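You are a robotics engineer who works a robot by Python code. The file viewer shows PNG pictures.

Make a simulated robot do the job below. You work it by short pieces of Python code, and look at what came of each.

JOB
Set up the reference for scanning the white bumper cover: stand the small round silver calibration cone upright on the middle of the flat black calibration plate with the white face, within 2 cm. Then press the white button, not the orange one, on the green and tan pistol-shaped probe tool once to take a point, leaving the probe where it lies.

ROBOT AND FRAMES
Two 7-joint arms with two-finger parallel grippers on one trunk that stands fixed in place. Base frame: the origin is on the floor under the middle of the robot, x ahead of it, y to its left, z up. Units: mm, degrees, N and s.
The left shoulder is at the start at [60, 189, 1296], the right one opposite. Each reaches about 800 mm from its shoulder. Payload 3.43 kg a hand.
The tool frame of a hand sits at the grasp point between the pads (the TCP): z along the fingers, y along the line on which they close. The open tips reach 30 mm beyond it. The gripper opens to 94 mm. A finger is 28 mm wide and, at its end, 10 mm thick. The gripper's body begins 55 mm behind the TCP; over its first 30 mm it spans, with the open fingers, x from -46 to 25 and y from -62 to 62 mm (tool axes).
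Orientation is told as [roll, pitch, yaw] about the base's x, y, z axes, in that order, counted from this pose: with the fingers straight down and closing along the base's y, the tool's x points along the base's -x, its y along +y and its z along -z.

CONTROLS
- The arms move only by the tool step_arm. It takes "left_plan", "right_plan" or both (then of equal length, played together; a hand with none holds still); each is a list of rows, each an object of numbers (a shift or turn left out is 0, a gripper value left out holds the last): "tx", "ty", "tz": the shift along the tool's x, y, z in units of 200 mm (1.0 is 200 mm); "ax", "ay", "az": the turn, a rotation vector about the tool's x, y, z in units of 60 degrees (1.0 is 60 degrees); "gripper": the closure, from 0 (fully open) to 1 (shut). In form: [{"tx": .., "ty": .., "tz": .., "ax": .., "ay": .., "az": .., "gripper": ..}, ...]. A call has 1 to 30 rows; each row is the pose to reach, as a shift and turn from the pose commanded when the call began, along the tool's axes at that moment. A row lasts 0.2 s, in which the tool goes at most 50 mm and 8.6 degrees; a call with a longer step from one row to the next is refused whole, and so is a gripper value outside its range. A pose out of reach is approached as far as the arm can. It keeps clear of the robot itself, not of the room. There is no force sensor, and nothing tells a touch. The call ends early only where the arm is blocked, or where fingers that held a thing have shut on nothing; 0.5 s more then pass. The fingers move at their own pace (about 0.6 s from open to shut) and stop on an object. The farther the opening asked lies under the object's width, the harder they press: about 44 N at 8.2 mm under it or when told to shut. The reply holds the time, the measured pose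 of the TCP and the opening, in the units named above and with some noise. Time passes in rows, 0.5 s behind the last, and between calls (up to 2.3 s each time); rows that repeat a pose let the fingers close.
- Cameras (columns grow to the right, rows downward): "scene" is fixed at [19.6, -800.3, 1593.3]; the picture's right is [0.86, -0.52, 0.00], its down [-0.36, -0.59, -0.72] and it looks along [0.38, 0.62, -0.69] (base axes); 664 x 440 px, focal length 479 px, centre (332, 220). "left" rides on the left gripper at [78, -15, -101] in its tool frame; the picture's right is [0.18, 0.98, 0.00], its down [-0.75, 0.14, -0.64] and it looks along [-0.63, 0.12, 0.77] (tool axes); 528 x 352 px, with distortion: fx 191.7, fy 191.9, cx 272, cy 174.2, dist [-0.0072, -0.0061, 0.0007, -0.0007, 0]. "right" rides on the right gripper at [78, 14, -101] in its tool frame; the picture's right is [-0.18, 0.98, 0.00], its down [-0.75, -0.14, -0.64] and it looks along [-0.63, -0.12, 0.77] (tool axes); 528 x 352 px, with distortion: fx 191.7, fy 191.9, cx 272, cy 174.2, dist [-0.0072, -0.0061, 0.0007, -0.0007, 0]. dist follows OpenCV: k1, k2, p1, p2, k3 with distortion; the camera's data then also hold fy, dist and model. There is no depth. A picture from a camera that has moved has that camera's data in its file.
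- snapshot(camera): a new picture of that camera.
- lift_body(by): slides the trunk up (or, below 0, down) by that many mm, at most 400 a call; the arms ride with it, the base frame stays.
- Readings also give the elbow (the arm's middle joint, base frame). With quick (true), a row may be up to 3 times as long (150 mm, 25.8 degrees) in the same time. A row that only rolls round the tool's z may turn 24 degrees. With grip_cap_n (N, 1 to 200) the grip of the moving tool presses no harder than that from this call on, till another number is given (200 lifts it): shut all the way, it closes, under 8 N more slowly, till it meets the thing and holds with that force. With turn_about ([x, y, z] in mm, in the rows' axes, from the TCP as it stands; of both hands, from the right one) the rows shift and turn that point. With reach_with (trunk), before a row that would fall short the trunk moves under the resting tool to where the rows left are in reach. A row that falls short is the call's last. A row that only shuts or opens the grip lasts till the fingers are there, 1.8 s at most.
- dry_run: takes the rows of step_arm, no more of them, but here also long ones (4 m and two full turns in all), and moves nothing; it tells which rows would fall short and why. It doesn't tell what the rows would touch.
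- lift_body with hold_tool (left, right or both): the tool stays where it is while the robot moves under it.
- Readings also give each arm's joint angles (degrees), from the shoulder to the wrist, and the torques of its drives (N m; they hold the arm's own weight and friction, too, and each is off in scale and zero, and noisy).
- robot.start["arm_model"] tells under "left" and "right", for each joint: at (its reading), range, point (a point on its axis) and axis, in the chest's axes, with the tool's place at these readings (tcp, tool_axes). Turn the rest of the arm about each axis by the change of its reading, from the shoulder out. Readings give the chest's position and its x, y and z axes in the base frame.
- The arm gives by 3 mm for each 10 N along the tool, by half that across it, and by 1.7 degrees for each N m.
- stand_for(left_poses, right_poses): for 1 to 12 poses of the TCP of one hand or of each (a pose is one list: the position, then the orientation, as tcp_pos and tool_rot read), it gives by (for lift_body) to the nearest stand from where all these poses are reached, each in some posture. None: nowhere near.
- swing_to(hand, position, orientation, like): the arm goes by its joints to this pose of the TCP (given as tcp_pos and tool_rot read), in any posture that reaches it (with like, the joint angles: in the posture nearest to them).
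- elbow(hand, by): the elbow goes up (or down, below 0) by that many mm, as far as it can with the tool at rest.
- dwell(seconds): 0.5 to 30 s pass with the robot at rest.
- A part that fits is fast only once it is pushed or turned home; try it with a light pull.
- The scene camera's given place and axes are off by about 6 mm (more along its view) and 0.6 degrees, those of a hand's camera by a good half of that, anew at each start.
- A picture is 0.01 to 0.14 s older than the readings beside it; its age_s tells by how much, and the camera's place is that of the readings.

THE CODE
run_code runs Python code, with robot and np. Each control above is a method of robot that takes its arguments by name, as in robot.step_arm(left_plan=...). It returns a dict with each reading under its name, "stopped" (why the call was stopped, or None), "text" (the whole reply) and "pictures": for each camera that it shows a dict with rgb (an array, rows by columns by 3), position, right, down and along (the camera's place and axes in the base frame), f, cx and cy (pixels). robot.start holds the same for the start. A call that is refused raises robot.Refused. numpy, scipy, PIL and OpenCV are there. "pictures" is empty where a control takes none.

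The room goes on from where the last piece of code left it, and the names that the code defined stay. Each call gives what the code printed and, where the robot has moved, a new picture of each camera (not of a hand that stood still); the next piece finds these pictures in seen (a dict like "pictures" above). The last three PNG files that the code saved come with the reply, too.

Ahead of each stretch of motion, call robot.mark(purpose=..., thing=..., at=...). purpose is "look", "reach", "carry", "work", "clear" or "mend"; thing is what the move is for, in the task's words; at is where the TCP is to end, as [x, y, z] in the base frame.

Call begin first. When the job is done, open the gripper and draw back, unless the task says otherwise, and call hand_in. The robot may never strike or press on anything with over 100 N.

Request:
begin()

```text
The code runs in /workdir/runs/start0.
time_s: 0.0
left_tcp_pos: [410.3, 50.3, 1082.0]
left_tool_rot: [0.1, 0.2, 0.0]
left_width: 93.7
left_joint angles: [-21.5, 29.3, 19.7, 103.7, 0.0, 27.3, 21.5]
left_joint torques: [-0.54, -8.79, -6.49, -3.38, 0.14, -0.07, -0.05]
left_elbow: [264.3, 108.0, 1513.6]
right_tcp_pos: [371.5, -319.0, 1167.1]
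right_tool_rot: [0.0, 0.2, 0.0]
right_width: 94.1
right_joint angles: [22.7, 13.7, 16.4, 113.3, 0.0, 36.6, -22.7]
right_joint torques: [-0.65, -9.95, -7.32, -3.88, -0.04, 0.03, 0.08]
right_elbow: [194.9, -243.8, 1571.8]
trunk travel left (down, up): [-868.0, 122.0]
chest position: [1.5, -1.2, 1295.8]
chest axes: [[1.0, 0.0, -0.0015], [0.0, 1.0, 0.0008], [0.0015, -0.0008, 1.0]]
at 0 s; pictures: scene, right, left
```

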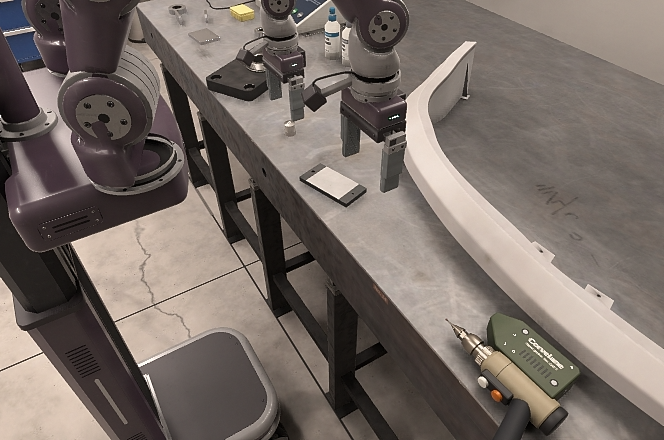

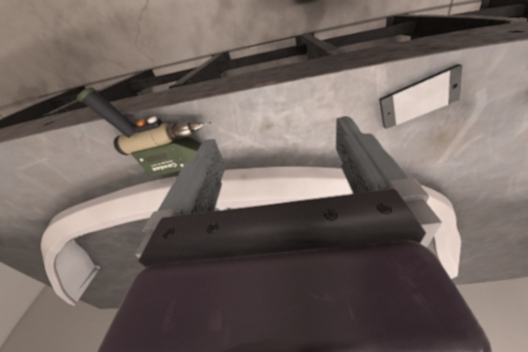

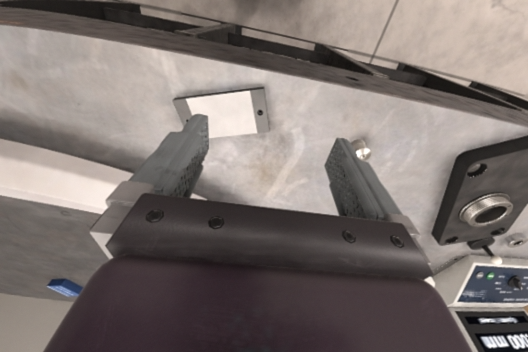

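```python
import numpy as np, cv2
from PIL import Image
S=robot.start
print(S.keys())
for k,p in S['pictures'].items():
    print(k,{a:(b if a!='rgb' else b.shape) for a,b in p.items()})
print(S['arm_model'])
def crop(p,box,s,name):
    im=Image.fromarray(np.asarray(p['rgb']).astype(np.uint8)).crop(box)
    im=im.resize((im.width*s,im.height*s),Image.BICUBIC); im.save(name)
P0=S['pictures']
crop(P0['scene'],(260,95,380,215),8,'a.png')
crop(P0['scene'],(430,300,600,440),6,'b.png')
crop(P0['right'],(60,70,230,190),6,'c.png')
```

```text
dict_keys(['stopped', 'text', 'time_s', 'left_tcp_pos', 'left_tool_rot', 'left_width', 'left_joint angles', 'left_joint torques', 'left_elbow', 'right_tcp_pos', 'right_tool_rot', 'right_width', 'right_joint angles', 'right_joint torques', 'right_elbow', 'trunk travel left (down, up)', 'chest position', 'chest axes', 'pictures', 'arm_model'])
scene {'position': array([  19.6, -800.3, 1593.3]), 'right': array([ 0.8551, -0.5185,  0.    ]), 'down': array([-0.3573, -0.5892, -0.7247]), 'along': array([ 0.3758,  0.6197, -0.689 ]), 'f': 478.7, 'cx': 332.0, 'cy': 220.0, 'age_s': 0.092, 'rgb': (440, 664, 3)}
right {'position': array([ 294.9, -304.1, 1267.8]), 'right': array([1.856e-01, 9.826e-01, 2.000e-04]), 'down': array([ 0.7543, -0.1427,  0.6409]), 'along': array([ 0.6298, -0.1188, -0.7677]), 'f': 191.7, 'cx': 272.0, 'cy': 174.2, 'fy': 191.9, 'dist': array([-0.0072, -0.0061,  0.0007, -0.0007,  0.    ]), 'model': 'radial', 'age_s': 0.112, 'rgb': (352, 528, 3)}
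left {'position': array([ 334.7,   35.4, 1182.3]), 'right': array([-0.1841,  0.9829,  0.0012]), 'down': array([0.7544, 0.1406, 0.6411]), 'along': array([ 0.63  ,  0.119 , -0.7674]), 'f': 191.7, 'cx': 272.0, 'cy': 174.2, 'fy': 191.9, 'dist': array([-0.0072, -0.0061,  0.0007, -0.0007,  0.    ]), 'model': 'radial', 'age_s': 0.12, 'rgb': (352, 528, 3)}
{'left': {'at': [-21.51, 29.31, 19.74, 103.65, -0.03, 27.28, 21.53], 'range': [[-129.0, 129.0], [-18.0, 155.0], [-26.0, 95.0], [2.0, 147.0], [-164.0, 164.0], [-115.0, 55.0], [-172.0, 172.0]], 'point': [[58.2, 189.8, -99.7], [58.1, 189.9, 0.3], [130.2, 161.5, 138.9], [262.8, 109.2, 217.0], [328.5, 83.3, 156.1], [407.2, 52.3, -7.2], [407.3, 52.2, -77.2]], 'axis': [[-0.0015, 0.0008, 1.0], [0.3667, 0.9303, -0.0002], [0.3667, 0.9303, -0.0002], [0.3667, 0.9303, -0.0002], [-0.428, 0.1689, 0.8879], [0.3671, 0.9302, 0.0], [-0.0019, 0.0007, 1.0]], 'slides': [False, False, False, False, False, False, False], 'tcp': [407.6, 52.1, -212.2], 'tool_axes': [[-1.0, 0.0001, -0.0019], [0.0001, 1.0, -0.0007], [0.0019, -0.0007, -1.0]]}, 'right': {'at': [22.69, 13.67, 16.45, 113.31, 0.01, 36.55, -22.7], 'range': [[-129.0, 129.0], [-18.0, 155.0], [-26.0, 95.0], [2.0, 147.0], [-164.0, 164.0], [-115.0, 55.0], [-172.0, 172.0]], 'point': [[58.2, -187.9, -99.4], [58.1, -187.8, 0.6], [92.5, -202.2, 155.0], [193.5, -244.4, 275.1], [266.8, -275.0, 226.4], [368.2, -317.4, 78.8], [368.3, -317.5, 8.8]], 'axis': [[0.0015, -0.0008, -1.0], [0.3857, 0.9226, -0.0002], [0.3857, 0.9226, -0.0002], [0.3857, 0.9226, -0.0002], [0.5509, -0.2304, -0.8021], [0.3858, 0.9226, 0.0], [0.0018, -0.0008, -1.0]], 'slides': [False, False, False, False, False, False, False], 'tcp': [368.5, -317.6, -126.2], 'tool_axes': [[-1.0, -0.0001, -0.0018], [-0.0001, 1.0, -0.0008], [0.0018, -0.0008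, -1.0]]}}
at 0 s; pictures: a.png, b.png, c.png
```

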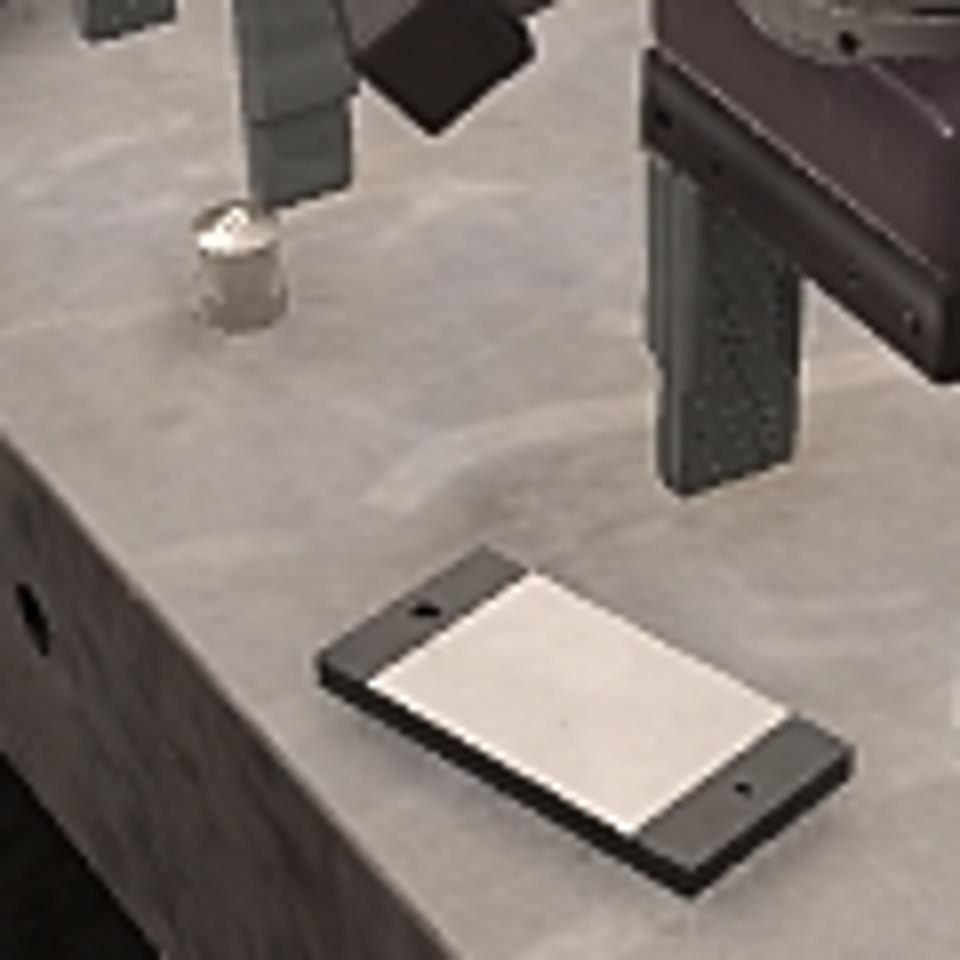

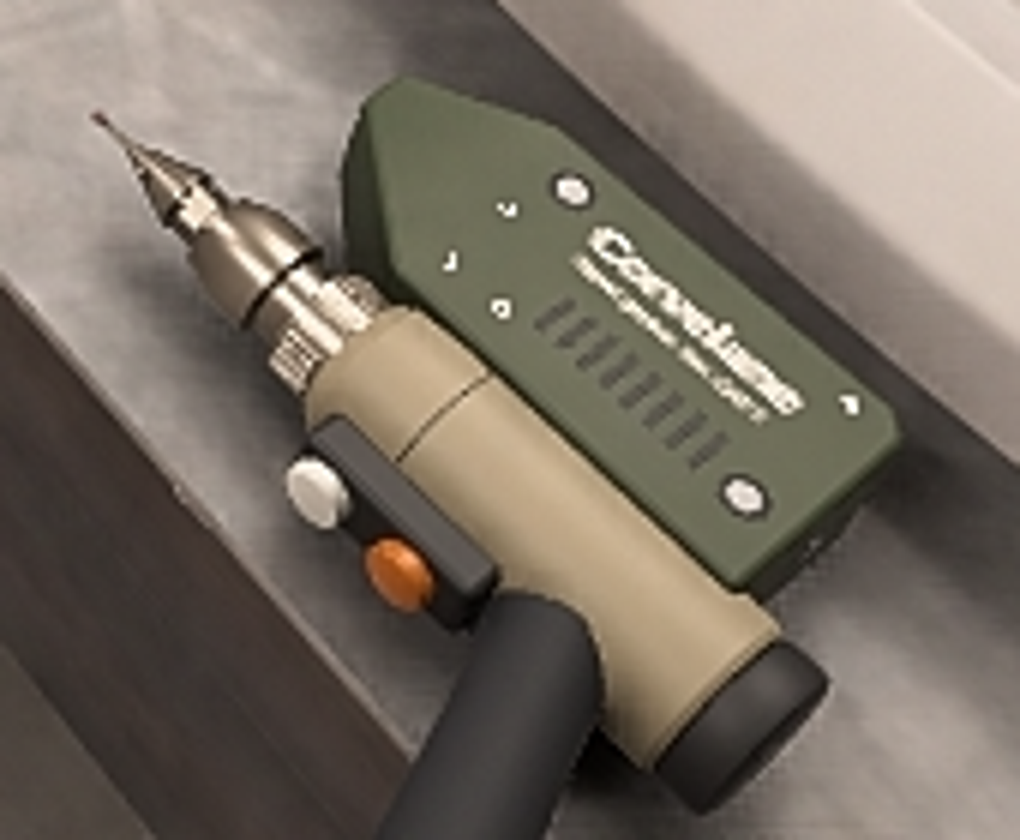

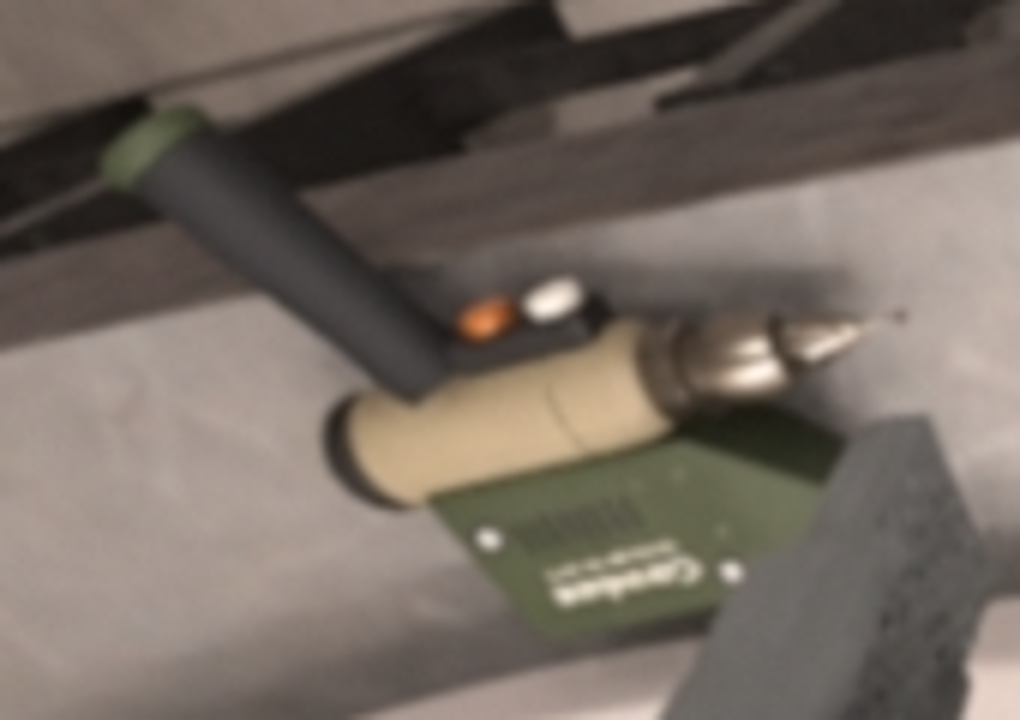

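```python
def ray(p,u,v):
    fy=p.get('fy',p['f'])
    if 'dist' in p:
        K=np.array([[p['f'],0,p['cx']],[0,fy,p['cy']],[0,0,1.]])
        x,y=cv2.undistortPoints(np.array([[[u,v]]],float),K,np.array(p['dist'],float))[0,0]
    else:
        x,y=(u-p['cx'])/p['f'],(v-p['cy'])/fy
    d=x*np.array(p['right'])+y*np.array(p['down'])+np.array(p['along'])
    return np.array(p['position'],float),d/np.linalg.norm(d)
def proj(p,X):
    d=np.array(X,float)-p['position']
    c=np.array([d@p['right'],d@p['down'],d@p['along']])
    K=np.array([[p['f'],0,p['cx']],[0,p.get('fy',p['f']),p['cy']],[0,0,1.]])
    return cv2.projectPoints(c.reshape(1,3),np.zeros(3),np.zeros(3),K,np.array(p.get('dist',np.zeros(5)),float))[0].ravel()
def tri(*obs):
    A=np.zeros((3,3));b=np.zeros(3);rs=[ray(*o) for o in obs]
    for o,d in rs:
        M=np.eye(3)-np.outer(d,d);A+=M;b+=M@o
    X=np.linalg.solve(A,b)
    return X.round(1),[round(float(np.linalg.norm(np.cross(X-o,d))),1) for o,d in rs]
def onz(p,u,v,z):
    o,d=ray(p,u,v);return (o+d*(z-o[2])/d[2]).round(1)
def avg(cam,n=6):
    ps=[robot.snapshot(camera=cam)['pictures'][cam] for i in range(n)]
    p=dict(ps[0]);p['rgb']=np.mean([q['rgb'].astype(float) for q in ps],0)
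    for k in ['position','right','down','along']: p[k]=np.mean([q[k] for q in ps],0)
    return p
A0={c:avg(c) for c in ['scene','left','right']}
crop(A0['left'],(160,70,290,150),8,'a.png')
crop(A0['left'],(330,120,390,180),14,'b.png')
crop(A0['right'],(360,50,480,140),8,'c.png')
```

```text
at 0 s; pictures: a.png, b.png, c.png
```

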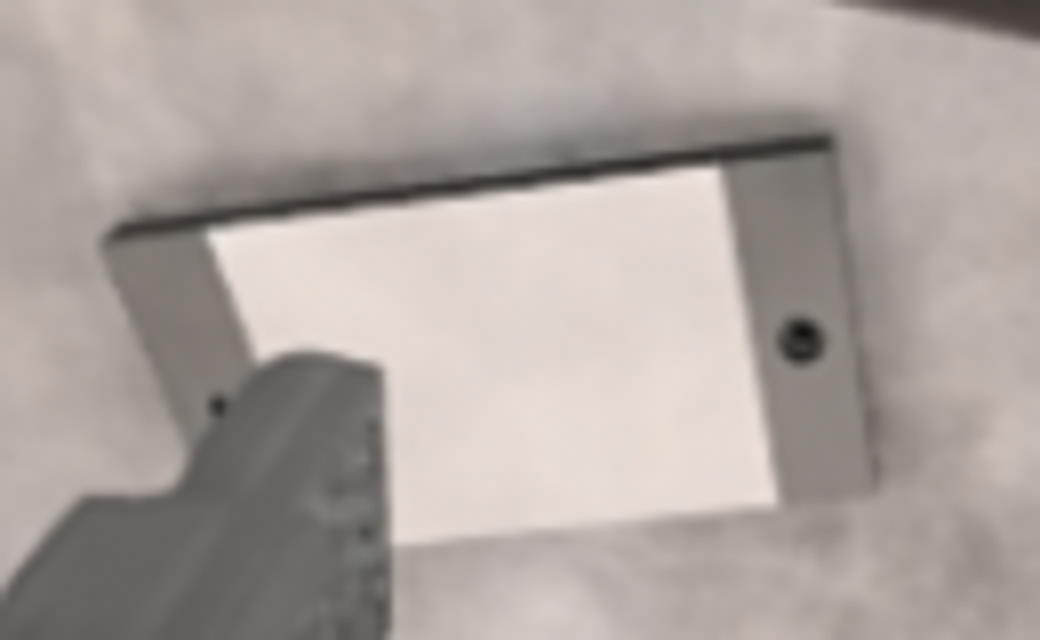

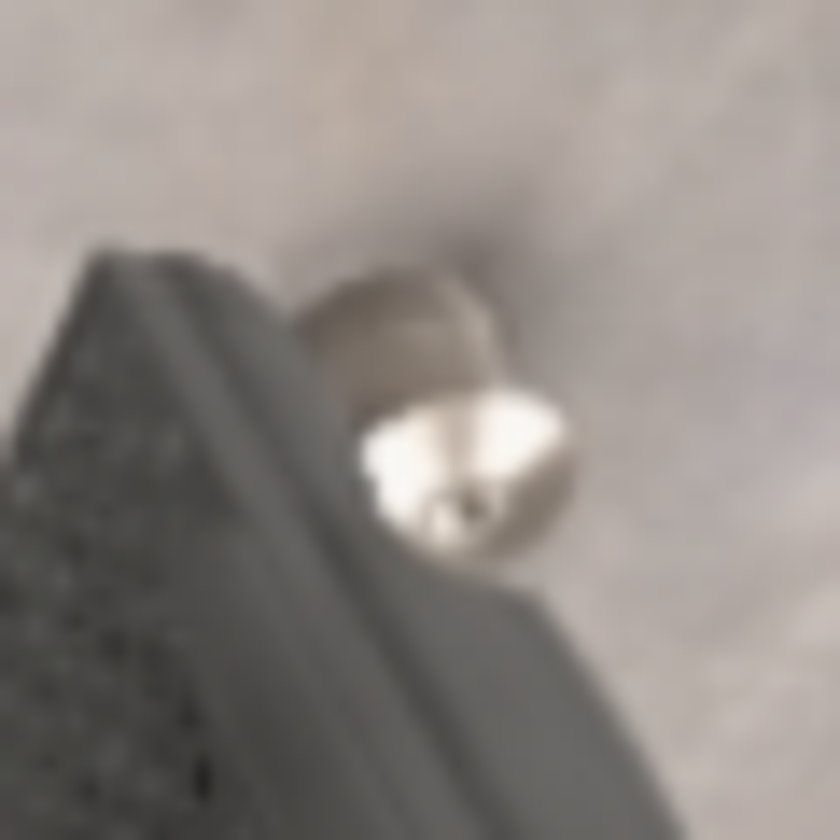

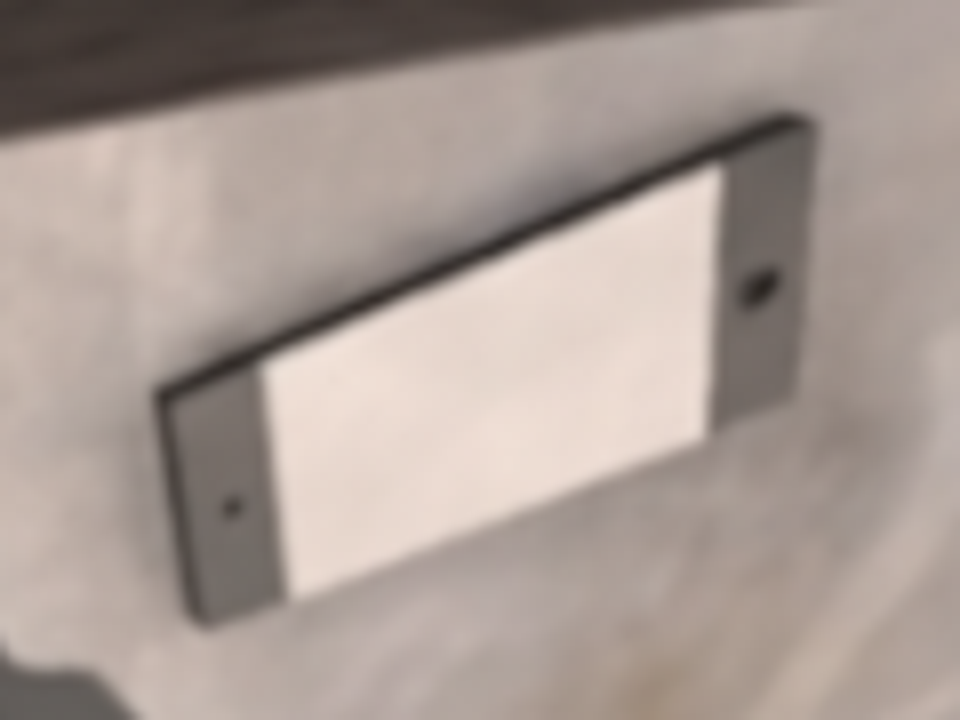

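```python
sc,L,R=A0['scene'],A0['left'],A0['right']
def C(p,ox,oy,s): return lambda u,v:(p,ox+u/s,oy+v/s)
s1=C(sc,260,95,8); l1=C(L,160,70,8); r1=C(R,360,50,8); l2=C(L,330,120,14)
s2=C(sc,430,300,6); r2=C(R,60,70,6)
pts={'w_nearL':[s1(367,685),l1(720,163),r1(722,160)],
'w_farL':[s1(534,571),l1(778,503),r1(708,434)],
'w_nearR':[s1(629,836),l1(205,232),r1(262,364)],
'w_farR':[s1(790,713),r1(289,601)],
'bighole':[s1(426,609),l1(801,340),r1(759,288)],
'smallhole':[s1(743,789),l1(219,405),r1(232,507)],
'conetop':[s1(234,217),l2(462,515)],
'white':[s2(314,494),r2(552,298)],
'orange':[s2(394,577),r2(485,318)],
'tip':[s2(99,118),r2(900,316)],
'dot1':[s2(572,190),r2(731,572)],
'dot2':[s2(744,496),r2(489,539)],
}
for k,o in pts.items():
    print(k,tri(*o), tri(*o[1:]) if len(o)==3 else '')
```

```text
w_nearL (array([436.6,  18.2, 857.2]), [4.2, 2.4, 3.4]) (array([433.8,  18.4, 862.1]), [1.1, 1.1])
w_farL (array([509.5,  40.4, 857.2]), [3.9, 1.7, 3.6]) (array([505.5,  40. , 862.3]), [0.6, 0.6])
w_nearR (array([468. , -84.6, 858.7]), [3.6, 1.3, 3.7]) (array([465. , -83.4, 863.8]), [0.3, 0.3])
w_farR (array([550.5, -49.4, 842.4]), [1.6, 1.6]) 
bighole (array([470.1,  39.7, 857.8]), [3.5, 2.4, 2.6]) (array([467.3,  39.6, 861.3]), [1.2, 1.2])
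smallhole (array([506.9, -85.1, 859.2]), [3.7, 1.7, 3.7]) (array([503.2, -83.9, 864.1]), [0.5, 0.5])
conetop (array([517.7, 255.1, 866.9]), [1.8, 1.8]) 
white (array([ 423.7, -599.9,  865.5]), [2.9, 2.9]) 
orange (array([ 425.3, -628.4,  866.1]), [2.3, 2.3]) 
tip (array([ 455.5, -476.4,  864.1]), [3.0, 3.0]) 
dot1 (array([ 538.1, -577.2,  890.9]), [2.9, 2.9]) 
dot2 (array([ 504.5, -665.9,  891. ]), [3.2, 3.2])
at 0 s; pictures: none, as the robot has not moved
```

```python
from scipy.spatial.transform import Rotation as Rot
from PIL import ImageDraw
R0=np.diag([-1.,1,-1])
def Rof(rpy): return Rot.from_euler('xyz',rpy,degrees=True).as_matrix()@R0
def rpyof(Rm): return Rot.from_matrix(Rm@R0.T).as_euler('xyz',degrees=True)
def overlay(p,box,s,name,Xs,lines=()):
    im=Image.fromarray(np.asarray(p['rgb']).astype(np.uint8)).crop(box)
    im=im.resize((im.width*s,im.height*s),Image.BICUBIC); d=ImageDraw.Draw(im)
    f=lambda X:tuple((proj(p,X)-np.array(box[:2]))*s)
    for X in Xs:
        u,v=f(X); d.ellipse([u-2,v-2,u+2,v+2],fill='red')
    for ln in lines: d.line([f(X) for X in ln],fill='cyan',width=1)
    im.save(name)
def tipc(pos,rpy,w):
    Rm=Rof(rpy)
    return [np.array(pos)+Rm@np.array([x,sg*(w/2+t),30]) for x in(-14,14) for sg in(-1,1) for t in (0,10)]
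TL=tipc(S['left_tcp_pos'],S['left_tool_rot'],94);TR=tipc(S['right_tcp_pos'],S['right_tool_rot'],94)
overlay(sc,(255,70,415,200),7,'a.png',TL+TR)
overlay(L,(150,90,400,220),4,'b.png',TL)
overlay(R,(150,90,400,220),4,'c.png',TR)
```

```text
at 0 s; pictures: a.png, b.png, c.png
```

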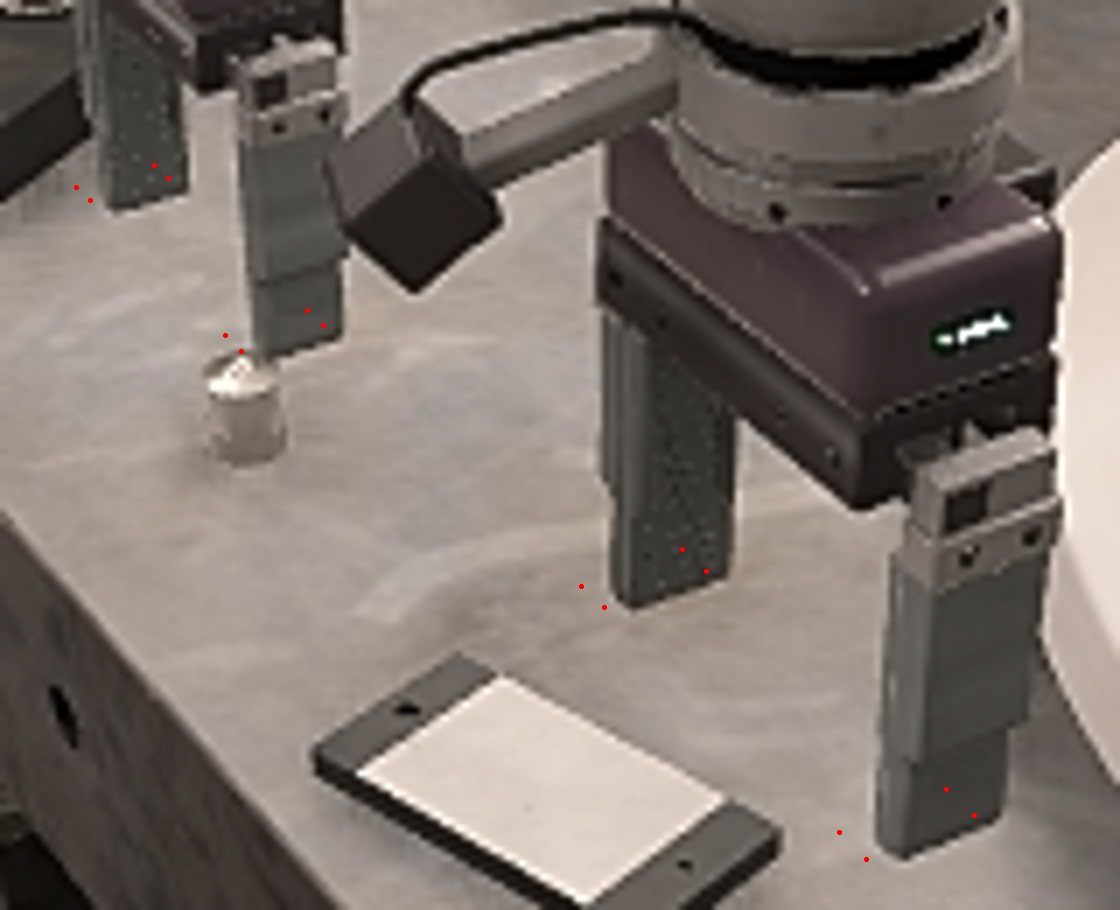

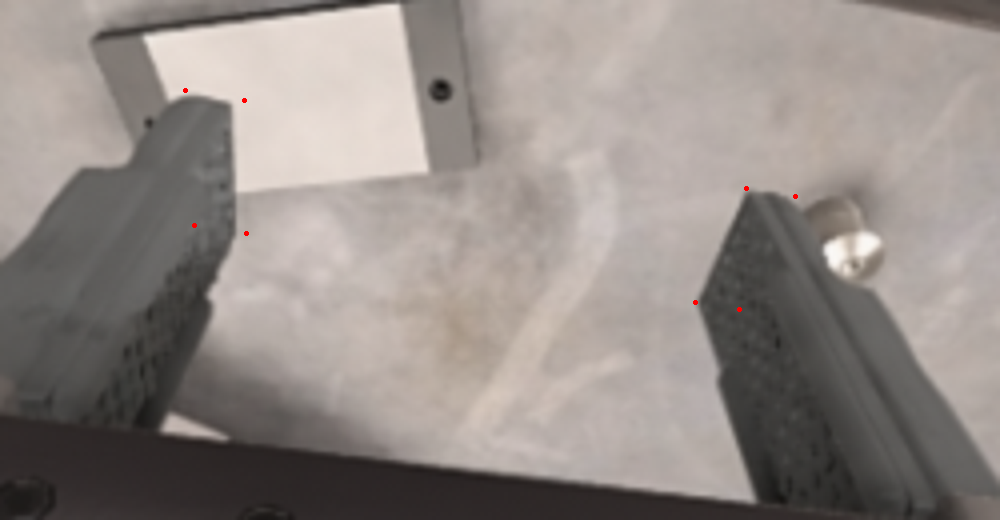

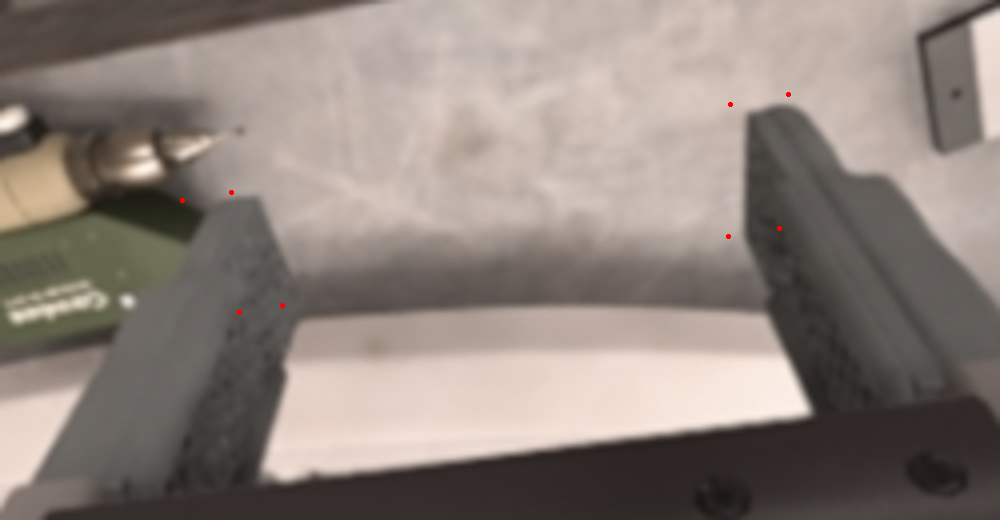

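```python
from scipy.optimize import least_squares
for c in A0: A0[c]['name']=c
def corr(p,x):
    M=np.array([p['right'],p['down'],p['along']],float).T
    U,_,Vt=np.linalg.svd(M);M=U@Vt
    q=dict(p);q['position']=np.array(p['position'])+M@x[:3]
    M=M@Rot.from_rotvec(np.radians(x[3:6])).as_matrix()
    q['right'],q['down'],q['along']=M.T
    return q
s3=C(sc,255,70,7);l3=C(L,150,90,4);r3=C(R,150,90,4)
def W(h,v,st=S): return np.array(st[h+'_tcp_pos'])+Rof(st[h+'_tool_rot'])@np.array(v,float)
known=[(s3(681,593),W('right',[0,47,30]),.7),(s3(950,841),W('right',[0,-57,30]),.7),(s3(150,201.5),W('left',[0,47,30]),.7),(s3(306,348),W('left',[0,-57,30]),.7),
(l3(232,104),W('left',[13,-47,30]),1.5),(l3(236,232),W('left',[-13,-47,30]),1.5),(l3(751,193),W('left',[13,47,30]),1.5),(l3(699,302),W('left',[-13,47,30]),1.5),
(r3(258,198),W('right',[13,-47,30]),1.5),(r3(303,305),W('right',[-13,-47,30]),1.5),(r3(747,114),W('right',[13,47,30]),1.5),(r3(747,242),W('right',[-13,47,30]),1.5)]
cams=['scene','left','right']
def BA(pts,known,flat=(),verbose=True):
    names=list(pts)
    x0=np.concatenate([np.zeros(18)]+[tri(*pts[n])[0] for n in names])
    def res(x):
        off={c:x[6*i:6*i+6] for i,c in enumerate(cams)};r=[]
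        r+=list(off['scene']/[5,5,8,.5,.5,.5])
        for c in cams[1:]: r+=list(off[c]/[3,3,4,.3,.3,.3])
        X={n:x[18+3*i:21+3*i] for i,n in enumerate(names)}
        cache={}
        def cp(p):
            if id(p) not in cache: cache[id(p)]=corr(p,off[p['name']])
            return cache[id(p)]
        for n in names:
            for p,u,v in pts[n]: r+=list((proj(cp(p),X[n])-[u,v])/.4)
        for (p,u,v),Y,sg in known: r+=list((proj(cp(p),Y)-[u,v])/sg)
        for g in flat:
            z=np.array([X[n][2] for n in g]);r+=list((z-z.mean())/.4)
        return np.array(r)
    o=least_squares(res,x0,x_scale='jac',diff_step=None)
    cov=np.sqrt(np.diag(np.linalg.inv(o.jac.T@o.jac)))
    off={c:o.x[6*i:6*i+6] for i,c in enumerate(cams)};X={n:o.x[18+3*i:21+3*i] for i,n in enumerate(names)}
    if verbose:
        print('cost',2*o.cost,len(o.fun)-len(o.x),'max',np.abs(o.fun).max())
        for c in cams: print(c,off[c].round(2))
        for i,n in enumerate(names): print(n,X[n].round(1),cov[18+3*i:21+3*i].round(1))
    return off,X
flat=[['w_nearL','w_farL','w_nearR','w_farR','bighole','smallhole']]
off,X=BA(pts,known,flat)
scc=corr(sc,off['scene']);Lc=corr(L,off['left']);Rc=corr(R,off['right'])
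print('plate',np.mean([X[n] for n in flat[0][:4]],0))
crop(sc,(275,112,305,142),30,'a.png')
crop(sc,(295,155,375,215),14,'b.png')
```

```text
cost 16.085782969130474 52 max 1.3510285542922655
scene [-3.87  0.86 -1.05  0.15 -0.18  0.24]
left [ 0.59 -0.6   3.51  0.12 -0.02  0.13]
right [-4.05 -0.31 -2.75  0.01  0.13 -0.06]
w_nearL [433.2  19.3 859.9] [1.1 1.1 1.9]
w_farL [505.2  41.1 860. ] [1.4 1.3 2. ]
w_nearR [465.1 -82.6 859.9] [1.2 1.  1.9]
w_farR [535.9 -61.  860. ] [1.7 1.3 2. ]
bighole [466.5  40.5 860. ] [1.3 1.2 1.9]
smallhole [503.8 -83.1 860. ] [1.4 1.1 1.9]
conetop [505.9 242.3 882.8] [3.1 4.7 4.7]
white [ 417.2 -597.8  871.8] [1.9 2.4 3.1]
orange [ 418.7 -626.   872. ] [1.9 2.6 3.2]
tip [ 448.  -475.6  871.9] [1.8 1.7 3. ]
dot1 [ 530.1 -575.2  897.4] [2.4 2.3 3.1]
dot2 [ 497.4 -663.1  896.7] [2.4 2.9 3.2]
plate [484.83584452 -20.79493348 859.93495655]
at 0 s; pictures: a.png, b.png
```

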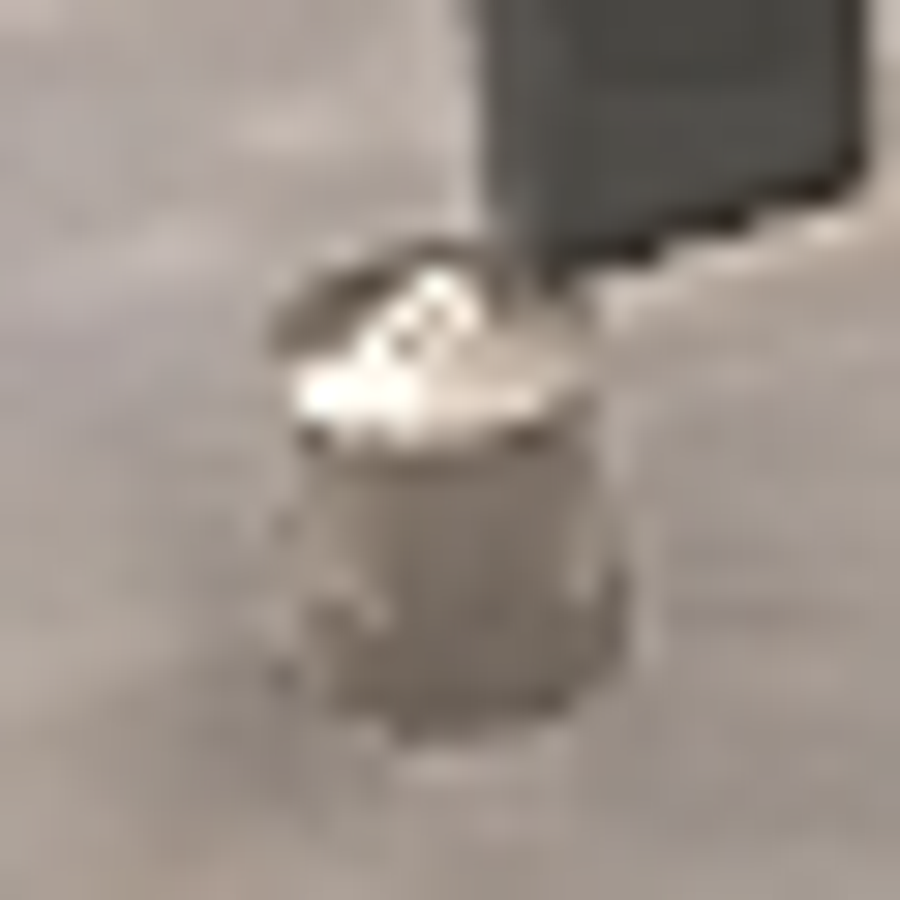

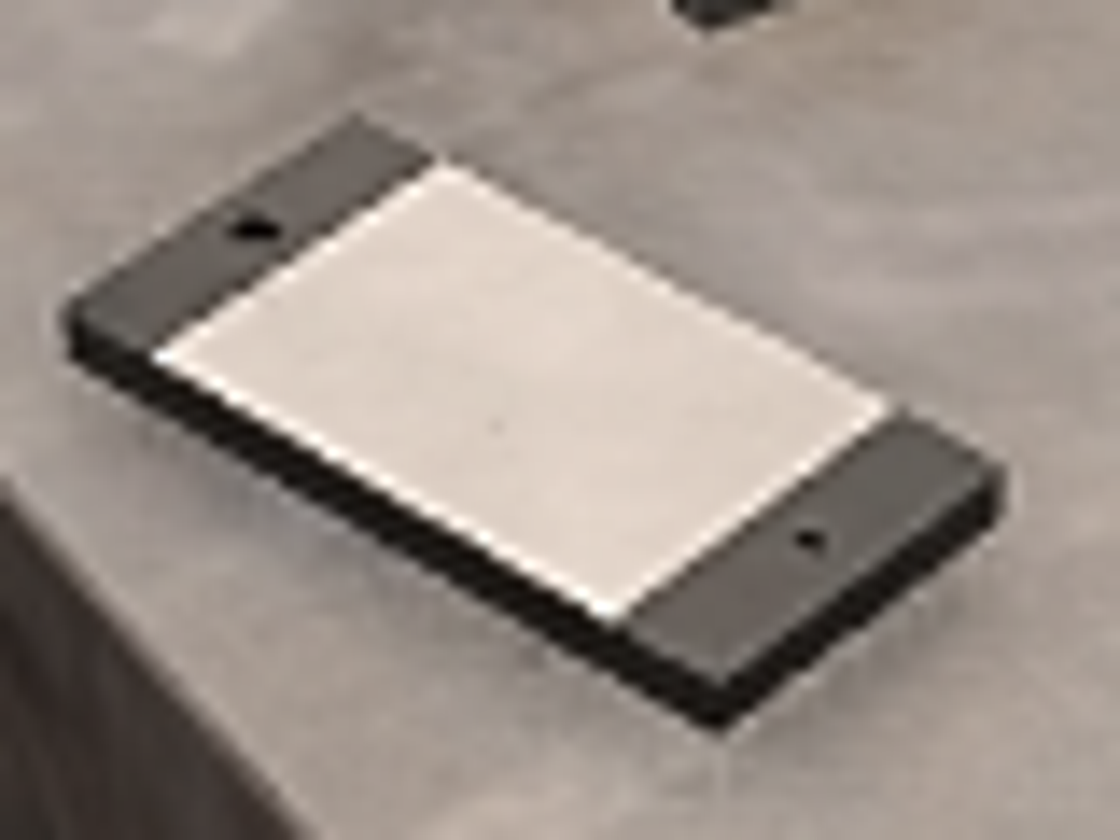

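```python
from scipy.spatial.transform import Slerp
cmd={h:(np.array(S[h+'_tcp_pos'],float),Rof(S[h+'_tool_rot'])) for h in('left','right')}
def row(h,pos,Rm,g=None):
    p0,Rb=cmd[h];t=Rb.T@(np.array(pos)-p0)/200;a=np.degrees(Rot.from_matrix(Rb.T@Rm).as_rotvec())/60
    r=dict(zip(['tx','ty','tz','ax','ay','az'],map(float,list(t)+list(a))))
    if g is not None:r['gripper']=float(g)
    return r
def bez(Ps,t):
    Ps=[np.array(p,float) for p in Ps]
    while len(Ps)>1: Ps=[a+(b-a)*t for a,b in zip(Ps,Ps[1:])]
    return Ps[0]
def plan(h,ctrl,rpy,g=None,step=38,rstep=7.5,nmin=3):
    p0,Rb=cmd[h];R1=Rof(rpy)
    ts=np.linspace(0,1,300);Q=np.array([bez([p0]+list(ctrl),t) for t in ts])
    s=np.r_[0,np.cumsum(np.linalg.norm(np.diff(Q,axis=0),axis=1))]
    ang=np.degrees(Rot.from_matrix(Rb.T@R1).magnitude())
    n=max(nmin,int(np.ceil(1.35*max(s[-1]/step,ang/rstep))))
    sl=Slerp([0,1],Rot.from_matrix([Rb,R1]));rows=[]
    for i in range(1,n+1):
        t=i/n;e=min(1,0.3*t+0.7*(3*t*t-2*t**3))
        pos=np.array([np.interp(e*s[-1],s,Q[:,k]) for k in range(3)])
        rows.append(row(h,pos,sl(e).as_matrix(),g))
    return rows,(np.array(ctrl[-1],float),R1)
def go(h,rows,end,**kw):
    r=robot.step_arm(**{h+'_plan':rows},**kw);cmd[h]=end
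    print(r['stopped'],r['time_s'],r[h+'_tcp_pos'],r[h+'_tool_rot'],r[h+'_width'],r[h+'_joint angles'],r[h+'_joint torques'],r['chest position'])
    return r
for z in (846,848,850,852): print(z,onz(scc,275+462/30,112+648/30,z),onz(Lc,330+398/14,120+365/14,z))
print(robot.dry_run(left_plan=[row('left',p,Rof([0,0,0])) for p in ([508,245,960],[508,245,885],[500,100,960],[485,-21,895],[485,-21,1000])])['text'])
```

```text
846 [506.1 241.3 846. ] [504.4 246.1 846. ]
848 [504.8 238.5 848. ] [503.4 244.9 848. ]
850 [503.5 235.7 850. ] [502.4 243.6 850. ]
852 [502.2 232.9 852. ] [501.4 242.4 852. ]
every row is in reach
at 0 s; pictures: scene
```

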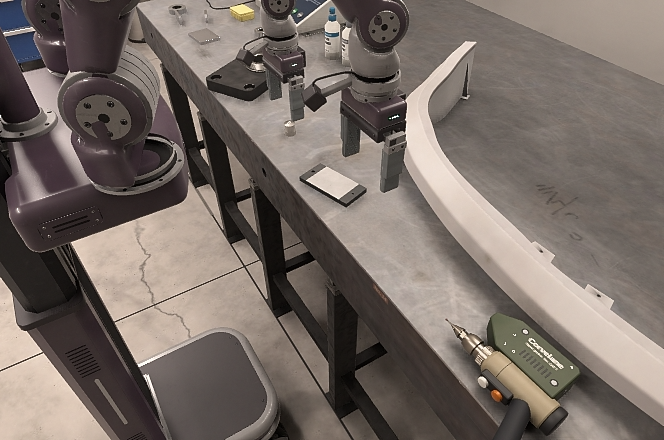

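```python
robot.mark(purpose='reach',thing='small round silver calibration cone',at=[505,244,884])
rows,end=plan('left',[[500,235,1040],[505,244,945]],[0,0,0],g=0.3)
r=go('left',rows,end)
def avgn(c,n=5):
    p=avg(c,n);p['name']=c;return p
L1=avgn('left');sc1=avgn('scene');st1=r
crop(L1,(0,0,528,352),2,'a.png');crop(L1,(220,80,330,170),9,'b.png');crop(sc1,(250,60,340,150),10,'c.png')
```

```text
None 3.1 [505.2, 243.8, 946.1] [0.0, -0.2, 0.0] 65.9 [7.1, 58.2, 18.7, 77.5, 0.3, 25.3, -7.4] [-0.28, -11.74, -6.72, -3.05, 0.14, -0.09, -0.09] [3.6, -0.6, 1295.4]
at 3 s; pictures: scene, left, a.png, b.png, c.png
```

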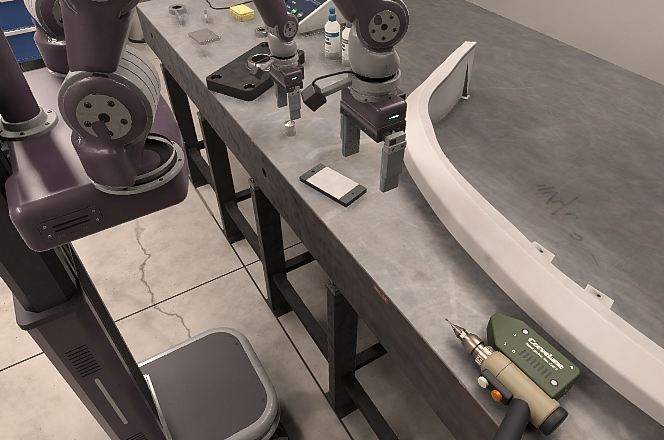

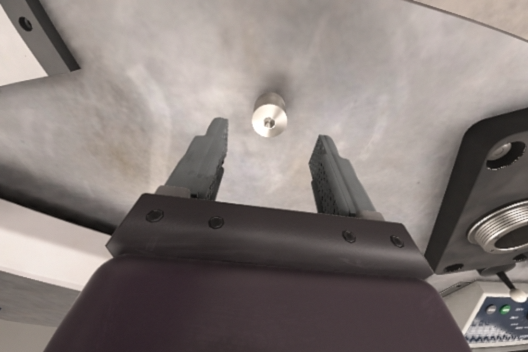

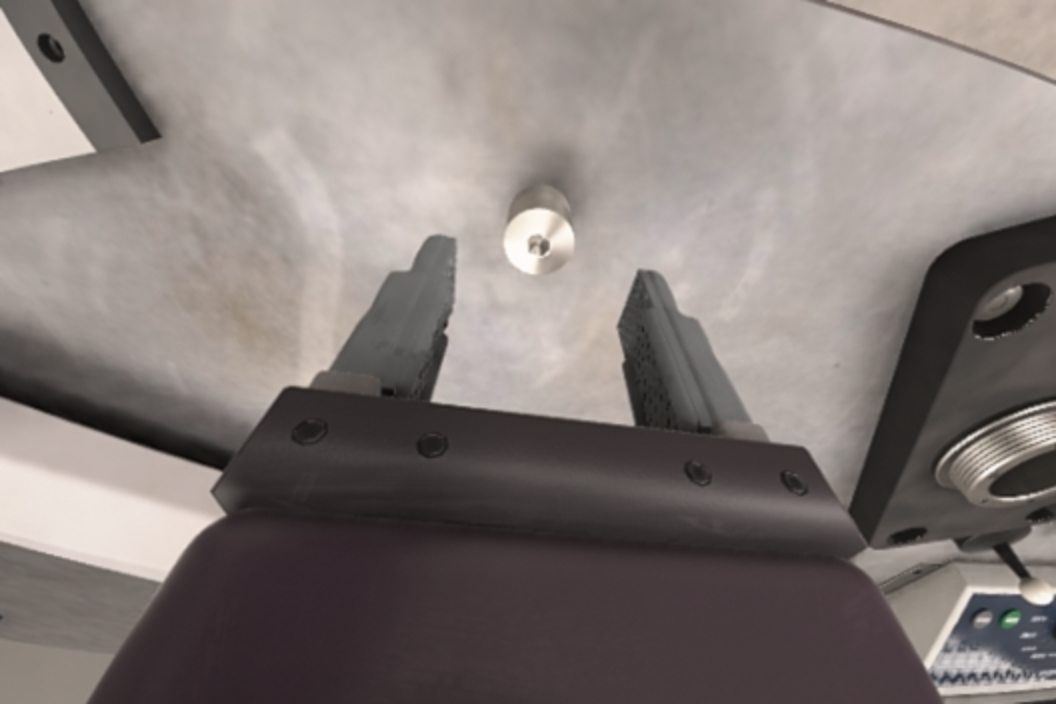

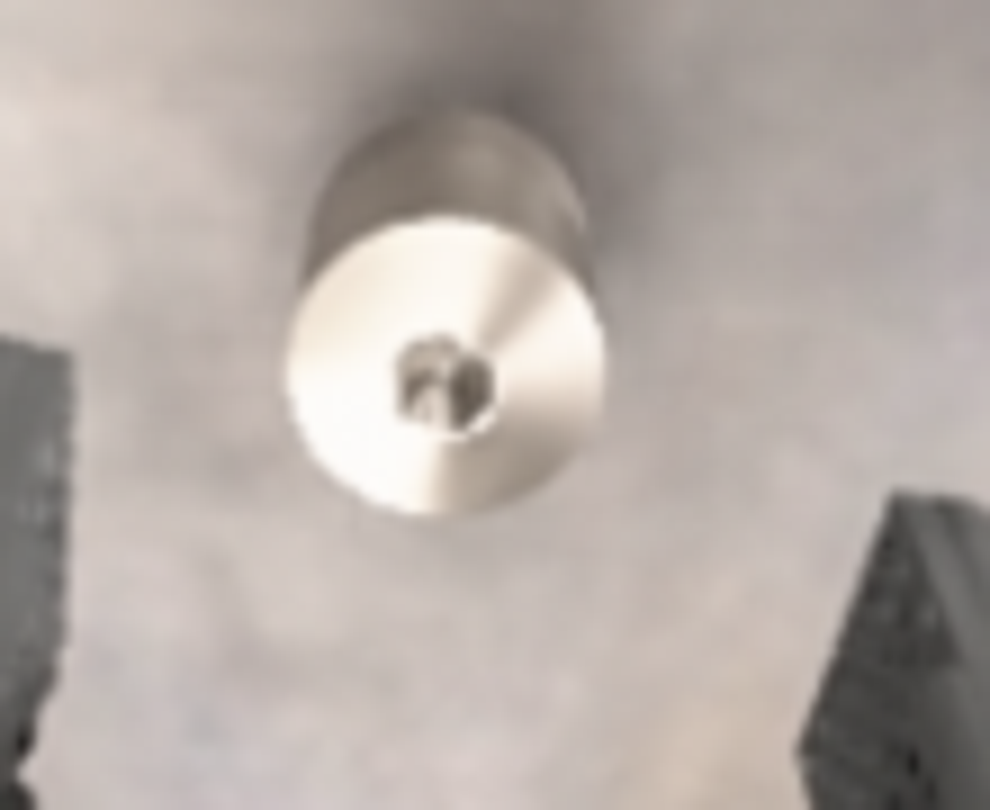

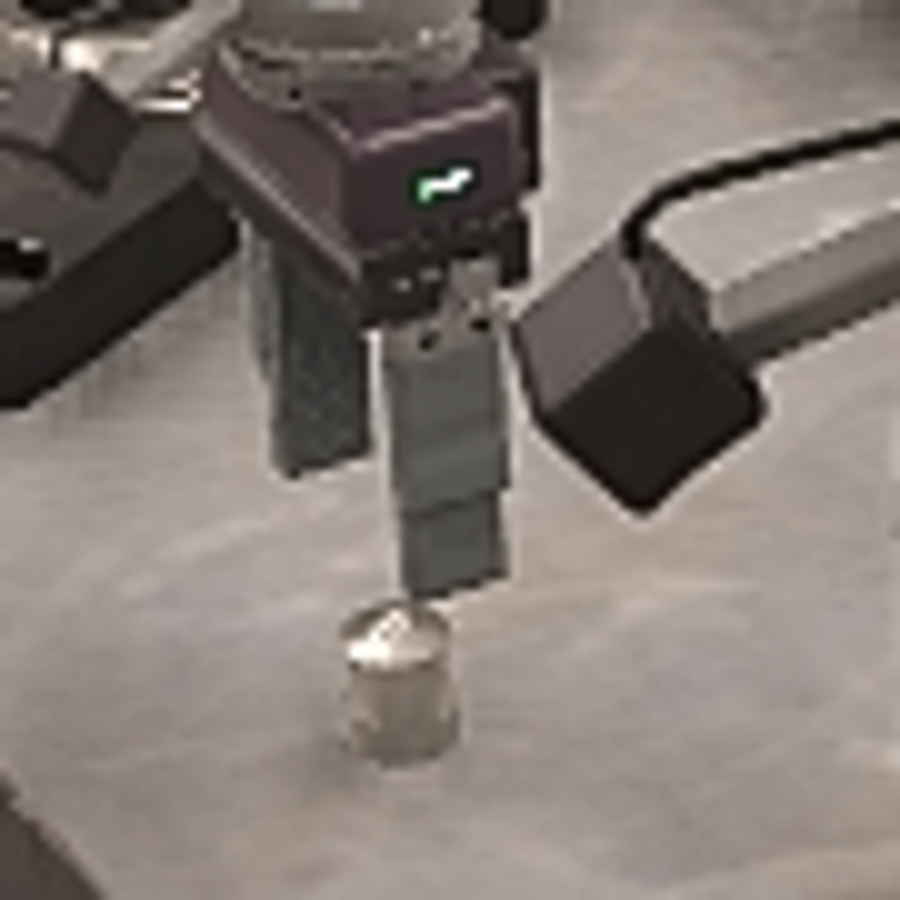

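```python
l4=C(L1,220,80,9);l5=C(L1,0,0,2);s4=C(sc1,250,60,10);s5=C(sc,275,112,30)
pts['conetop']=[s5(425,318),l2(462,515),l4(446,390)]
pts['conerim']=[s5(437,345),l2(468,480),l4(446,367)]
pts['bighole'].append(l5(51,47.5));pts['w_farL'].append(l5(97,152))
known+=[(s4(329,466),W('left',[0,33,30],st1),.7),(s4(465,591),W('left',[0,-43,30],st1),.7)]
off,X=BA(pts,known,flat)
scc=corr(sc,off['scene']);Lc=corr(L,off['left']);Rc=corr(R,off['right']);L1c=corr(L1,off['left'])
def circ(c,r,z): return [[c[0]+r*np.cos(a),c[1]+r*np.sin(a),z] for a in np.linspace(0,2*np.pi,40)]
cc=X['conerim']
ln=[circ(cc,15.5,cc[2]),circ(cc,15.5,850)]
overlay(L1c,(220,80,330,170),9,'a.png',[],ln);overlay(scc,(275,112,305,142),30,'b.png',[],ln)
```

```text
cost 28.476425836716327 65 max 1.5768362505793476
scene [-2.31  2.28 -1.55  0.24 -0.3   0.21]
left [ 0.97 -0.29  3.49  0.21 -0.14  0.12]
right [-4.23 -0.21 -2.97  0.03  0.19 -0.09]
w_nearL [432.5  19.1 860.9] [0.9 0.9 1.2]
w_farL [504.5  40.8 861.1] [0.9 0.9 1.1]
w_nearR [464.3 -82.7 860.9] [1.  0.9 1.2]
w_farR [535. -61. 861.] [1.4 1.2 1.2]
bighole [465.4  40.4 860.9] [0.9 0.9 1.1]
smallhole [502.9 -83.2 861. ] [1.1 0.9 1.2]
conetop [504.1 240.5 884.3] [0.9 0.7 1.6]
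white [ 417.4 -597.7  871.6] [1.9 2.  2.9]
orange [ 419.  -625.9  871.9] [1.9 2.2 3. ]
tip [ 448.1 -475.5  871.8] [1.8 1.4 2.8]
dot1 [ 530.3 -575.   897.3] [2.3 1.9 2.9]
dot2 [ 497.7 -662.9  896.5] [2.3 2.4 3. ]
conerim [502.7 240.3 881.5] [0.9 0.7 1.6]
at 3 s; pictures: a.png, b.png
```

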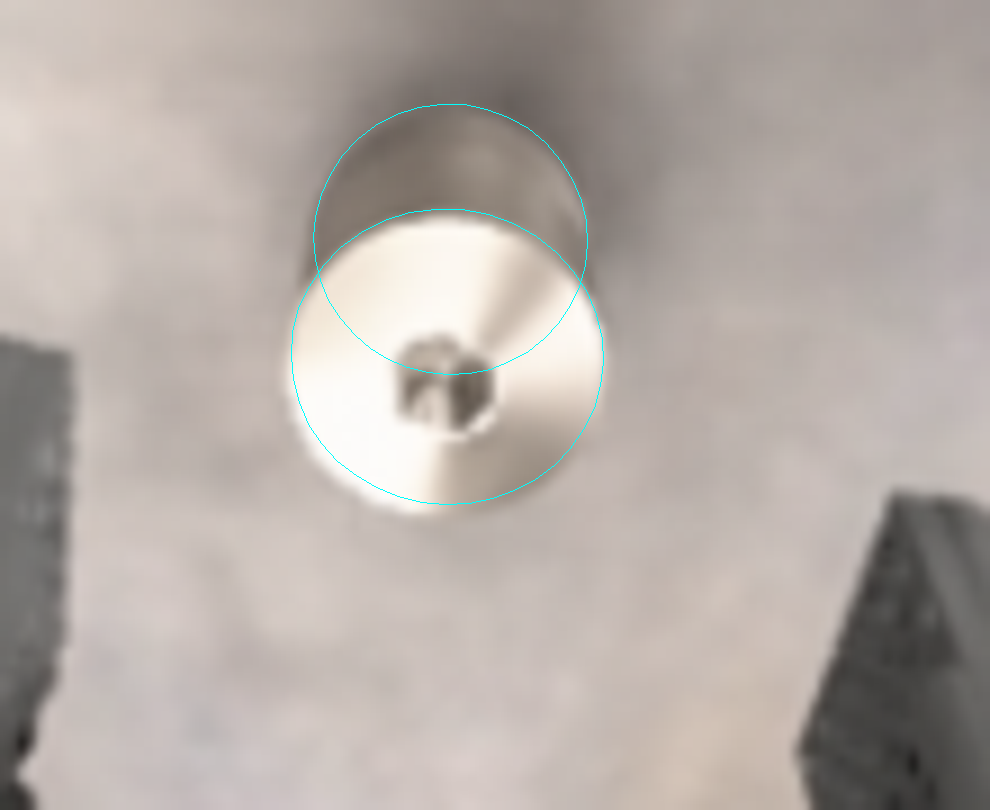

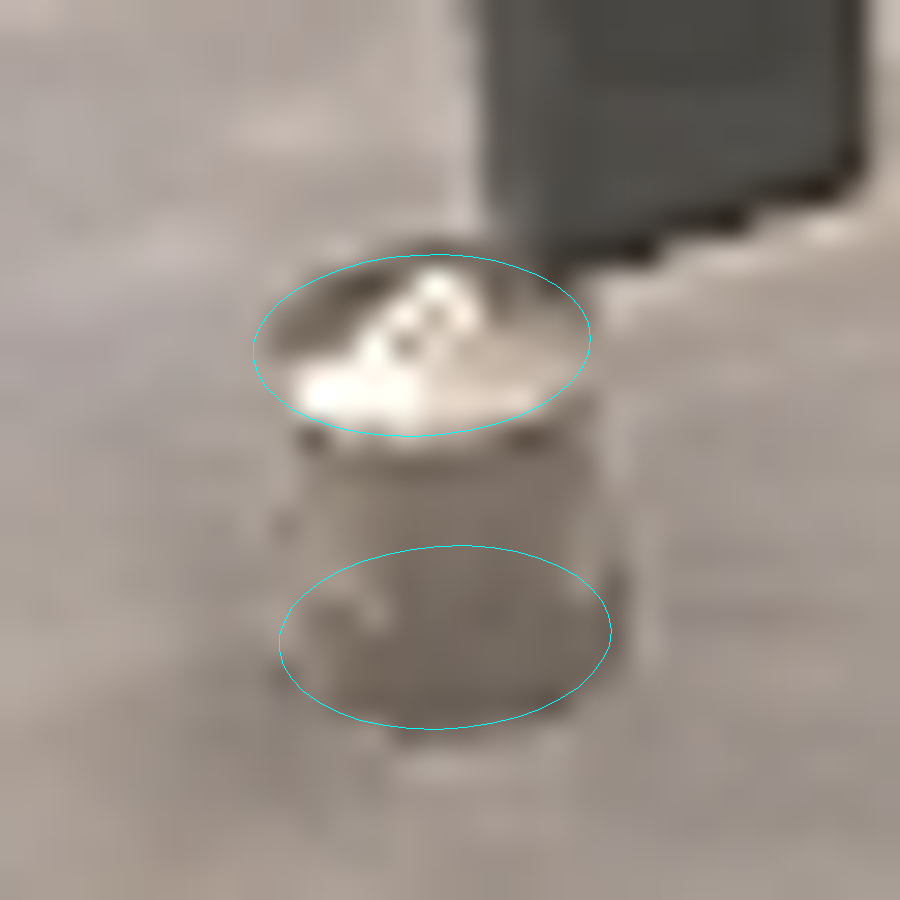

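```python
robot.mark(purpose='reach',thing='small round silver calibration cone',at=[503.5,240.4,886])
rows,end=plan('left',[[503.5,240.4,920],[503.5,240.4,886]],[0,0,0],g=0.3,nmin=4)
rows.append(dict(rows[-1],gripper=1.0))
r=go('left',rows,end,grip_cap_n=25);stg=r
# plate thickness
top=onz(scc,295+718/14,155+688/14,860.9)
for z in (849,850,851,852,853): print(z,(proj(scc,[top[0],top[1],z])-[295,155])*14)
t2=onz(L1c,141/2,143/2,860.9)
for z in (849,850,851,852,853): print(z,proj(L1c,[t2[0],t2[1],z])*2)
crop(L1,(30,40,100,100),12,'a.png')
```

```text
None 6.1 [501.8, 242.3, 885.3] [-0.2, 0.0, 0.0] 31.2 [7.0, 67.9, 19.1, 70.5, 0.7, 22.5, -7.6] [0.59, -10.75, -6.49, -3.13, 0.1, -0.12, -0.07] [3.4, -0.7, 1295.5]
849 [716.80916234 741.87405837]
850 [716.89417046 737.38855582]
851 [716.97928345 732.89751991]
852 [717.0645015  728.40094042]
853 [717.1498248  723.89880707]
849 [161.393065   136.71447558]
850 [159.75320788 137.2158313 ]
851 [158.10003324 137.72190978]
852 [156.43339509 138.23277813]
853 [154.75314583 138.74850469]
at 6 s; pictures: scene, left, a.png
```

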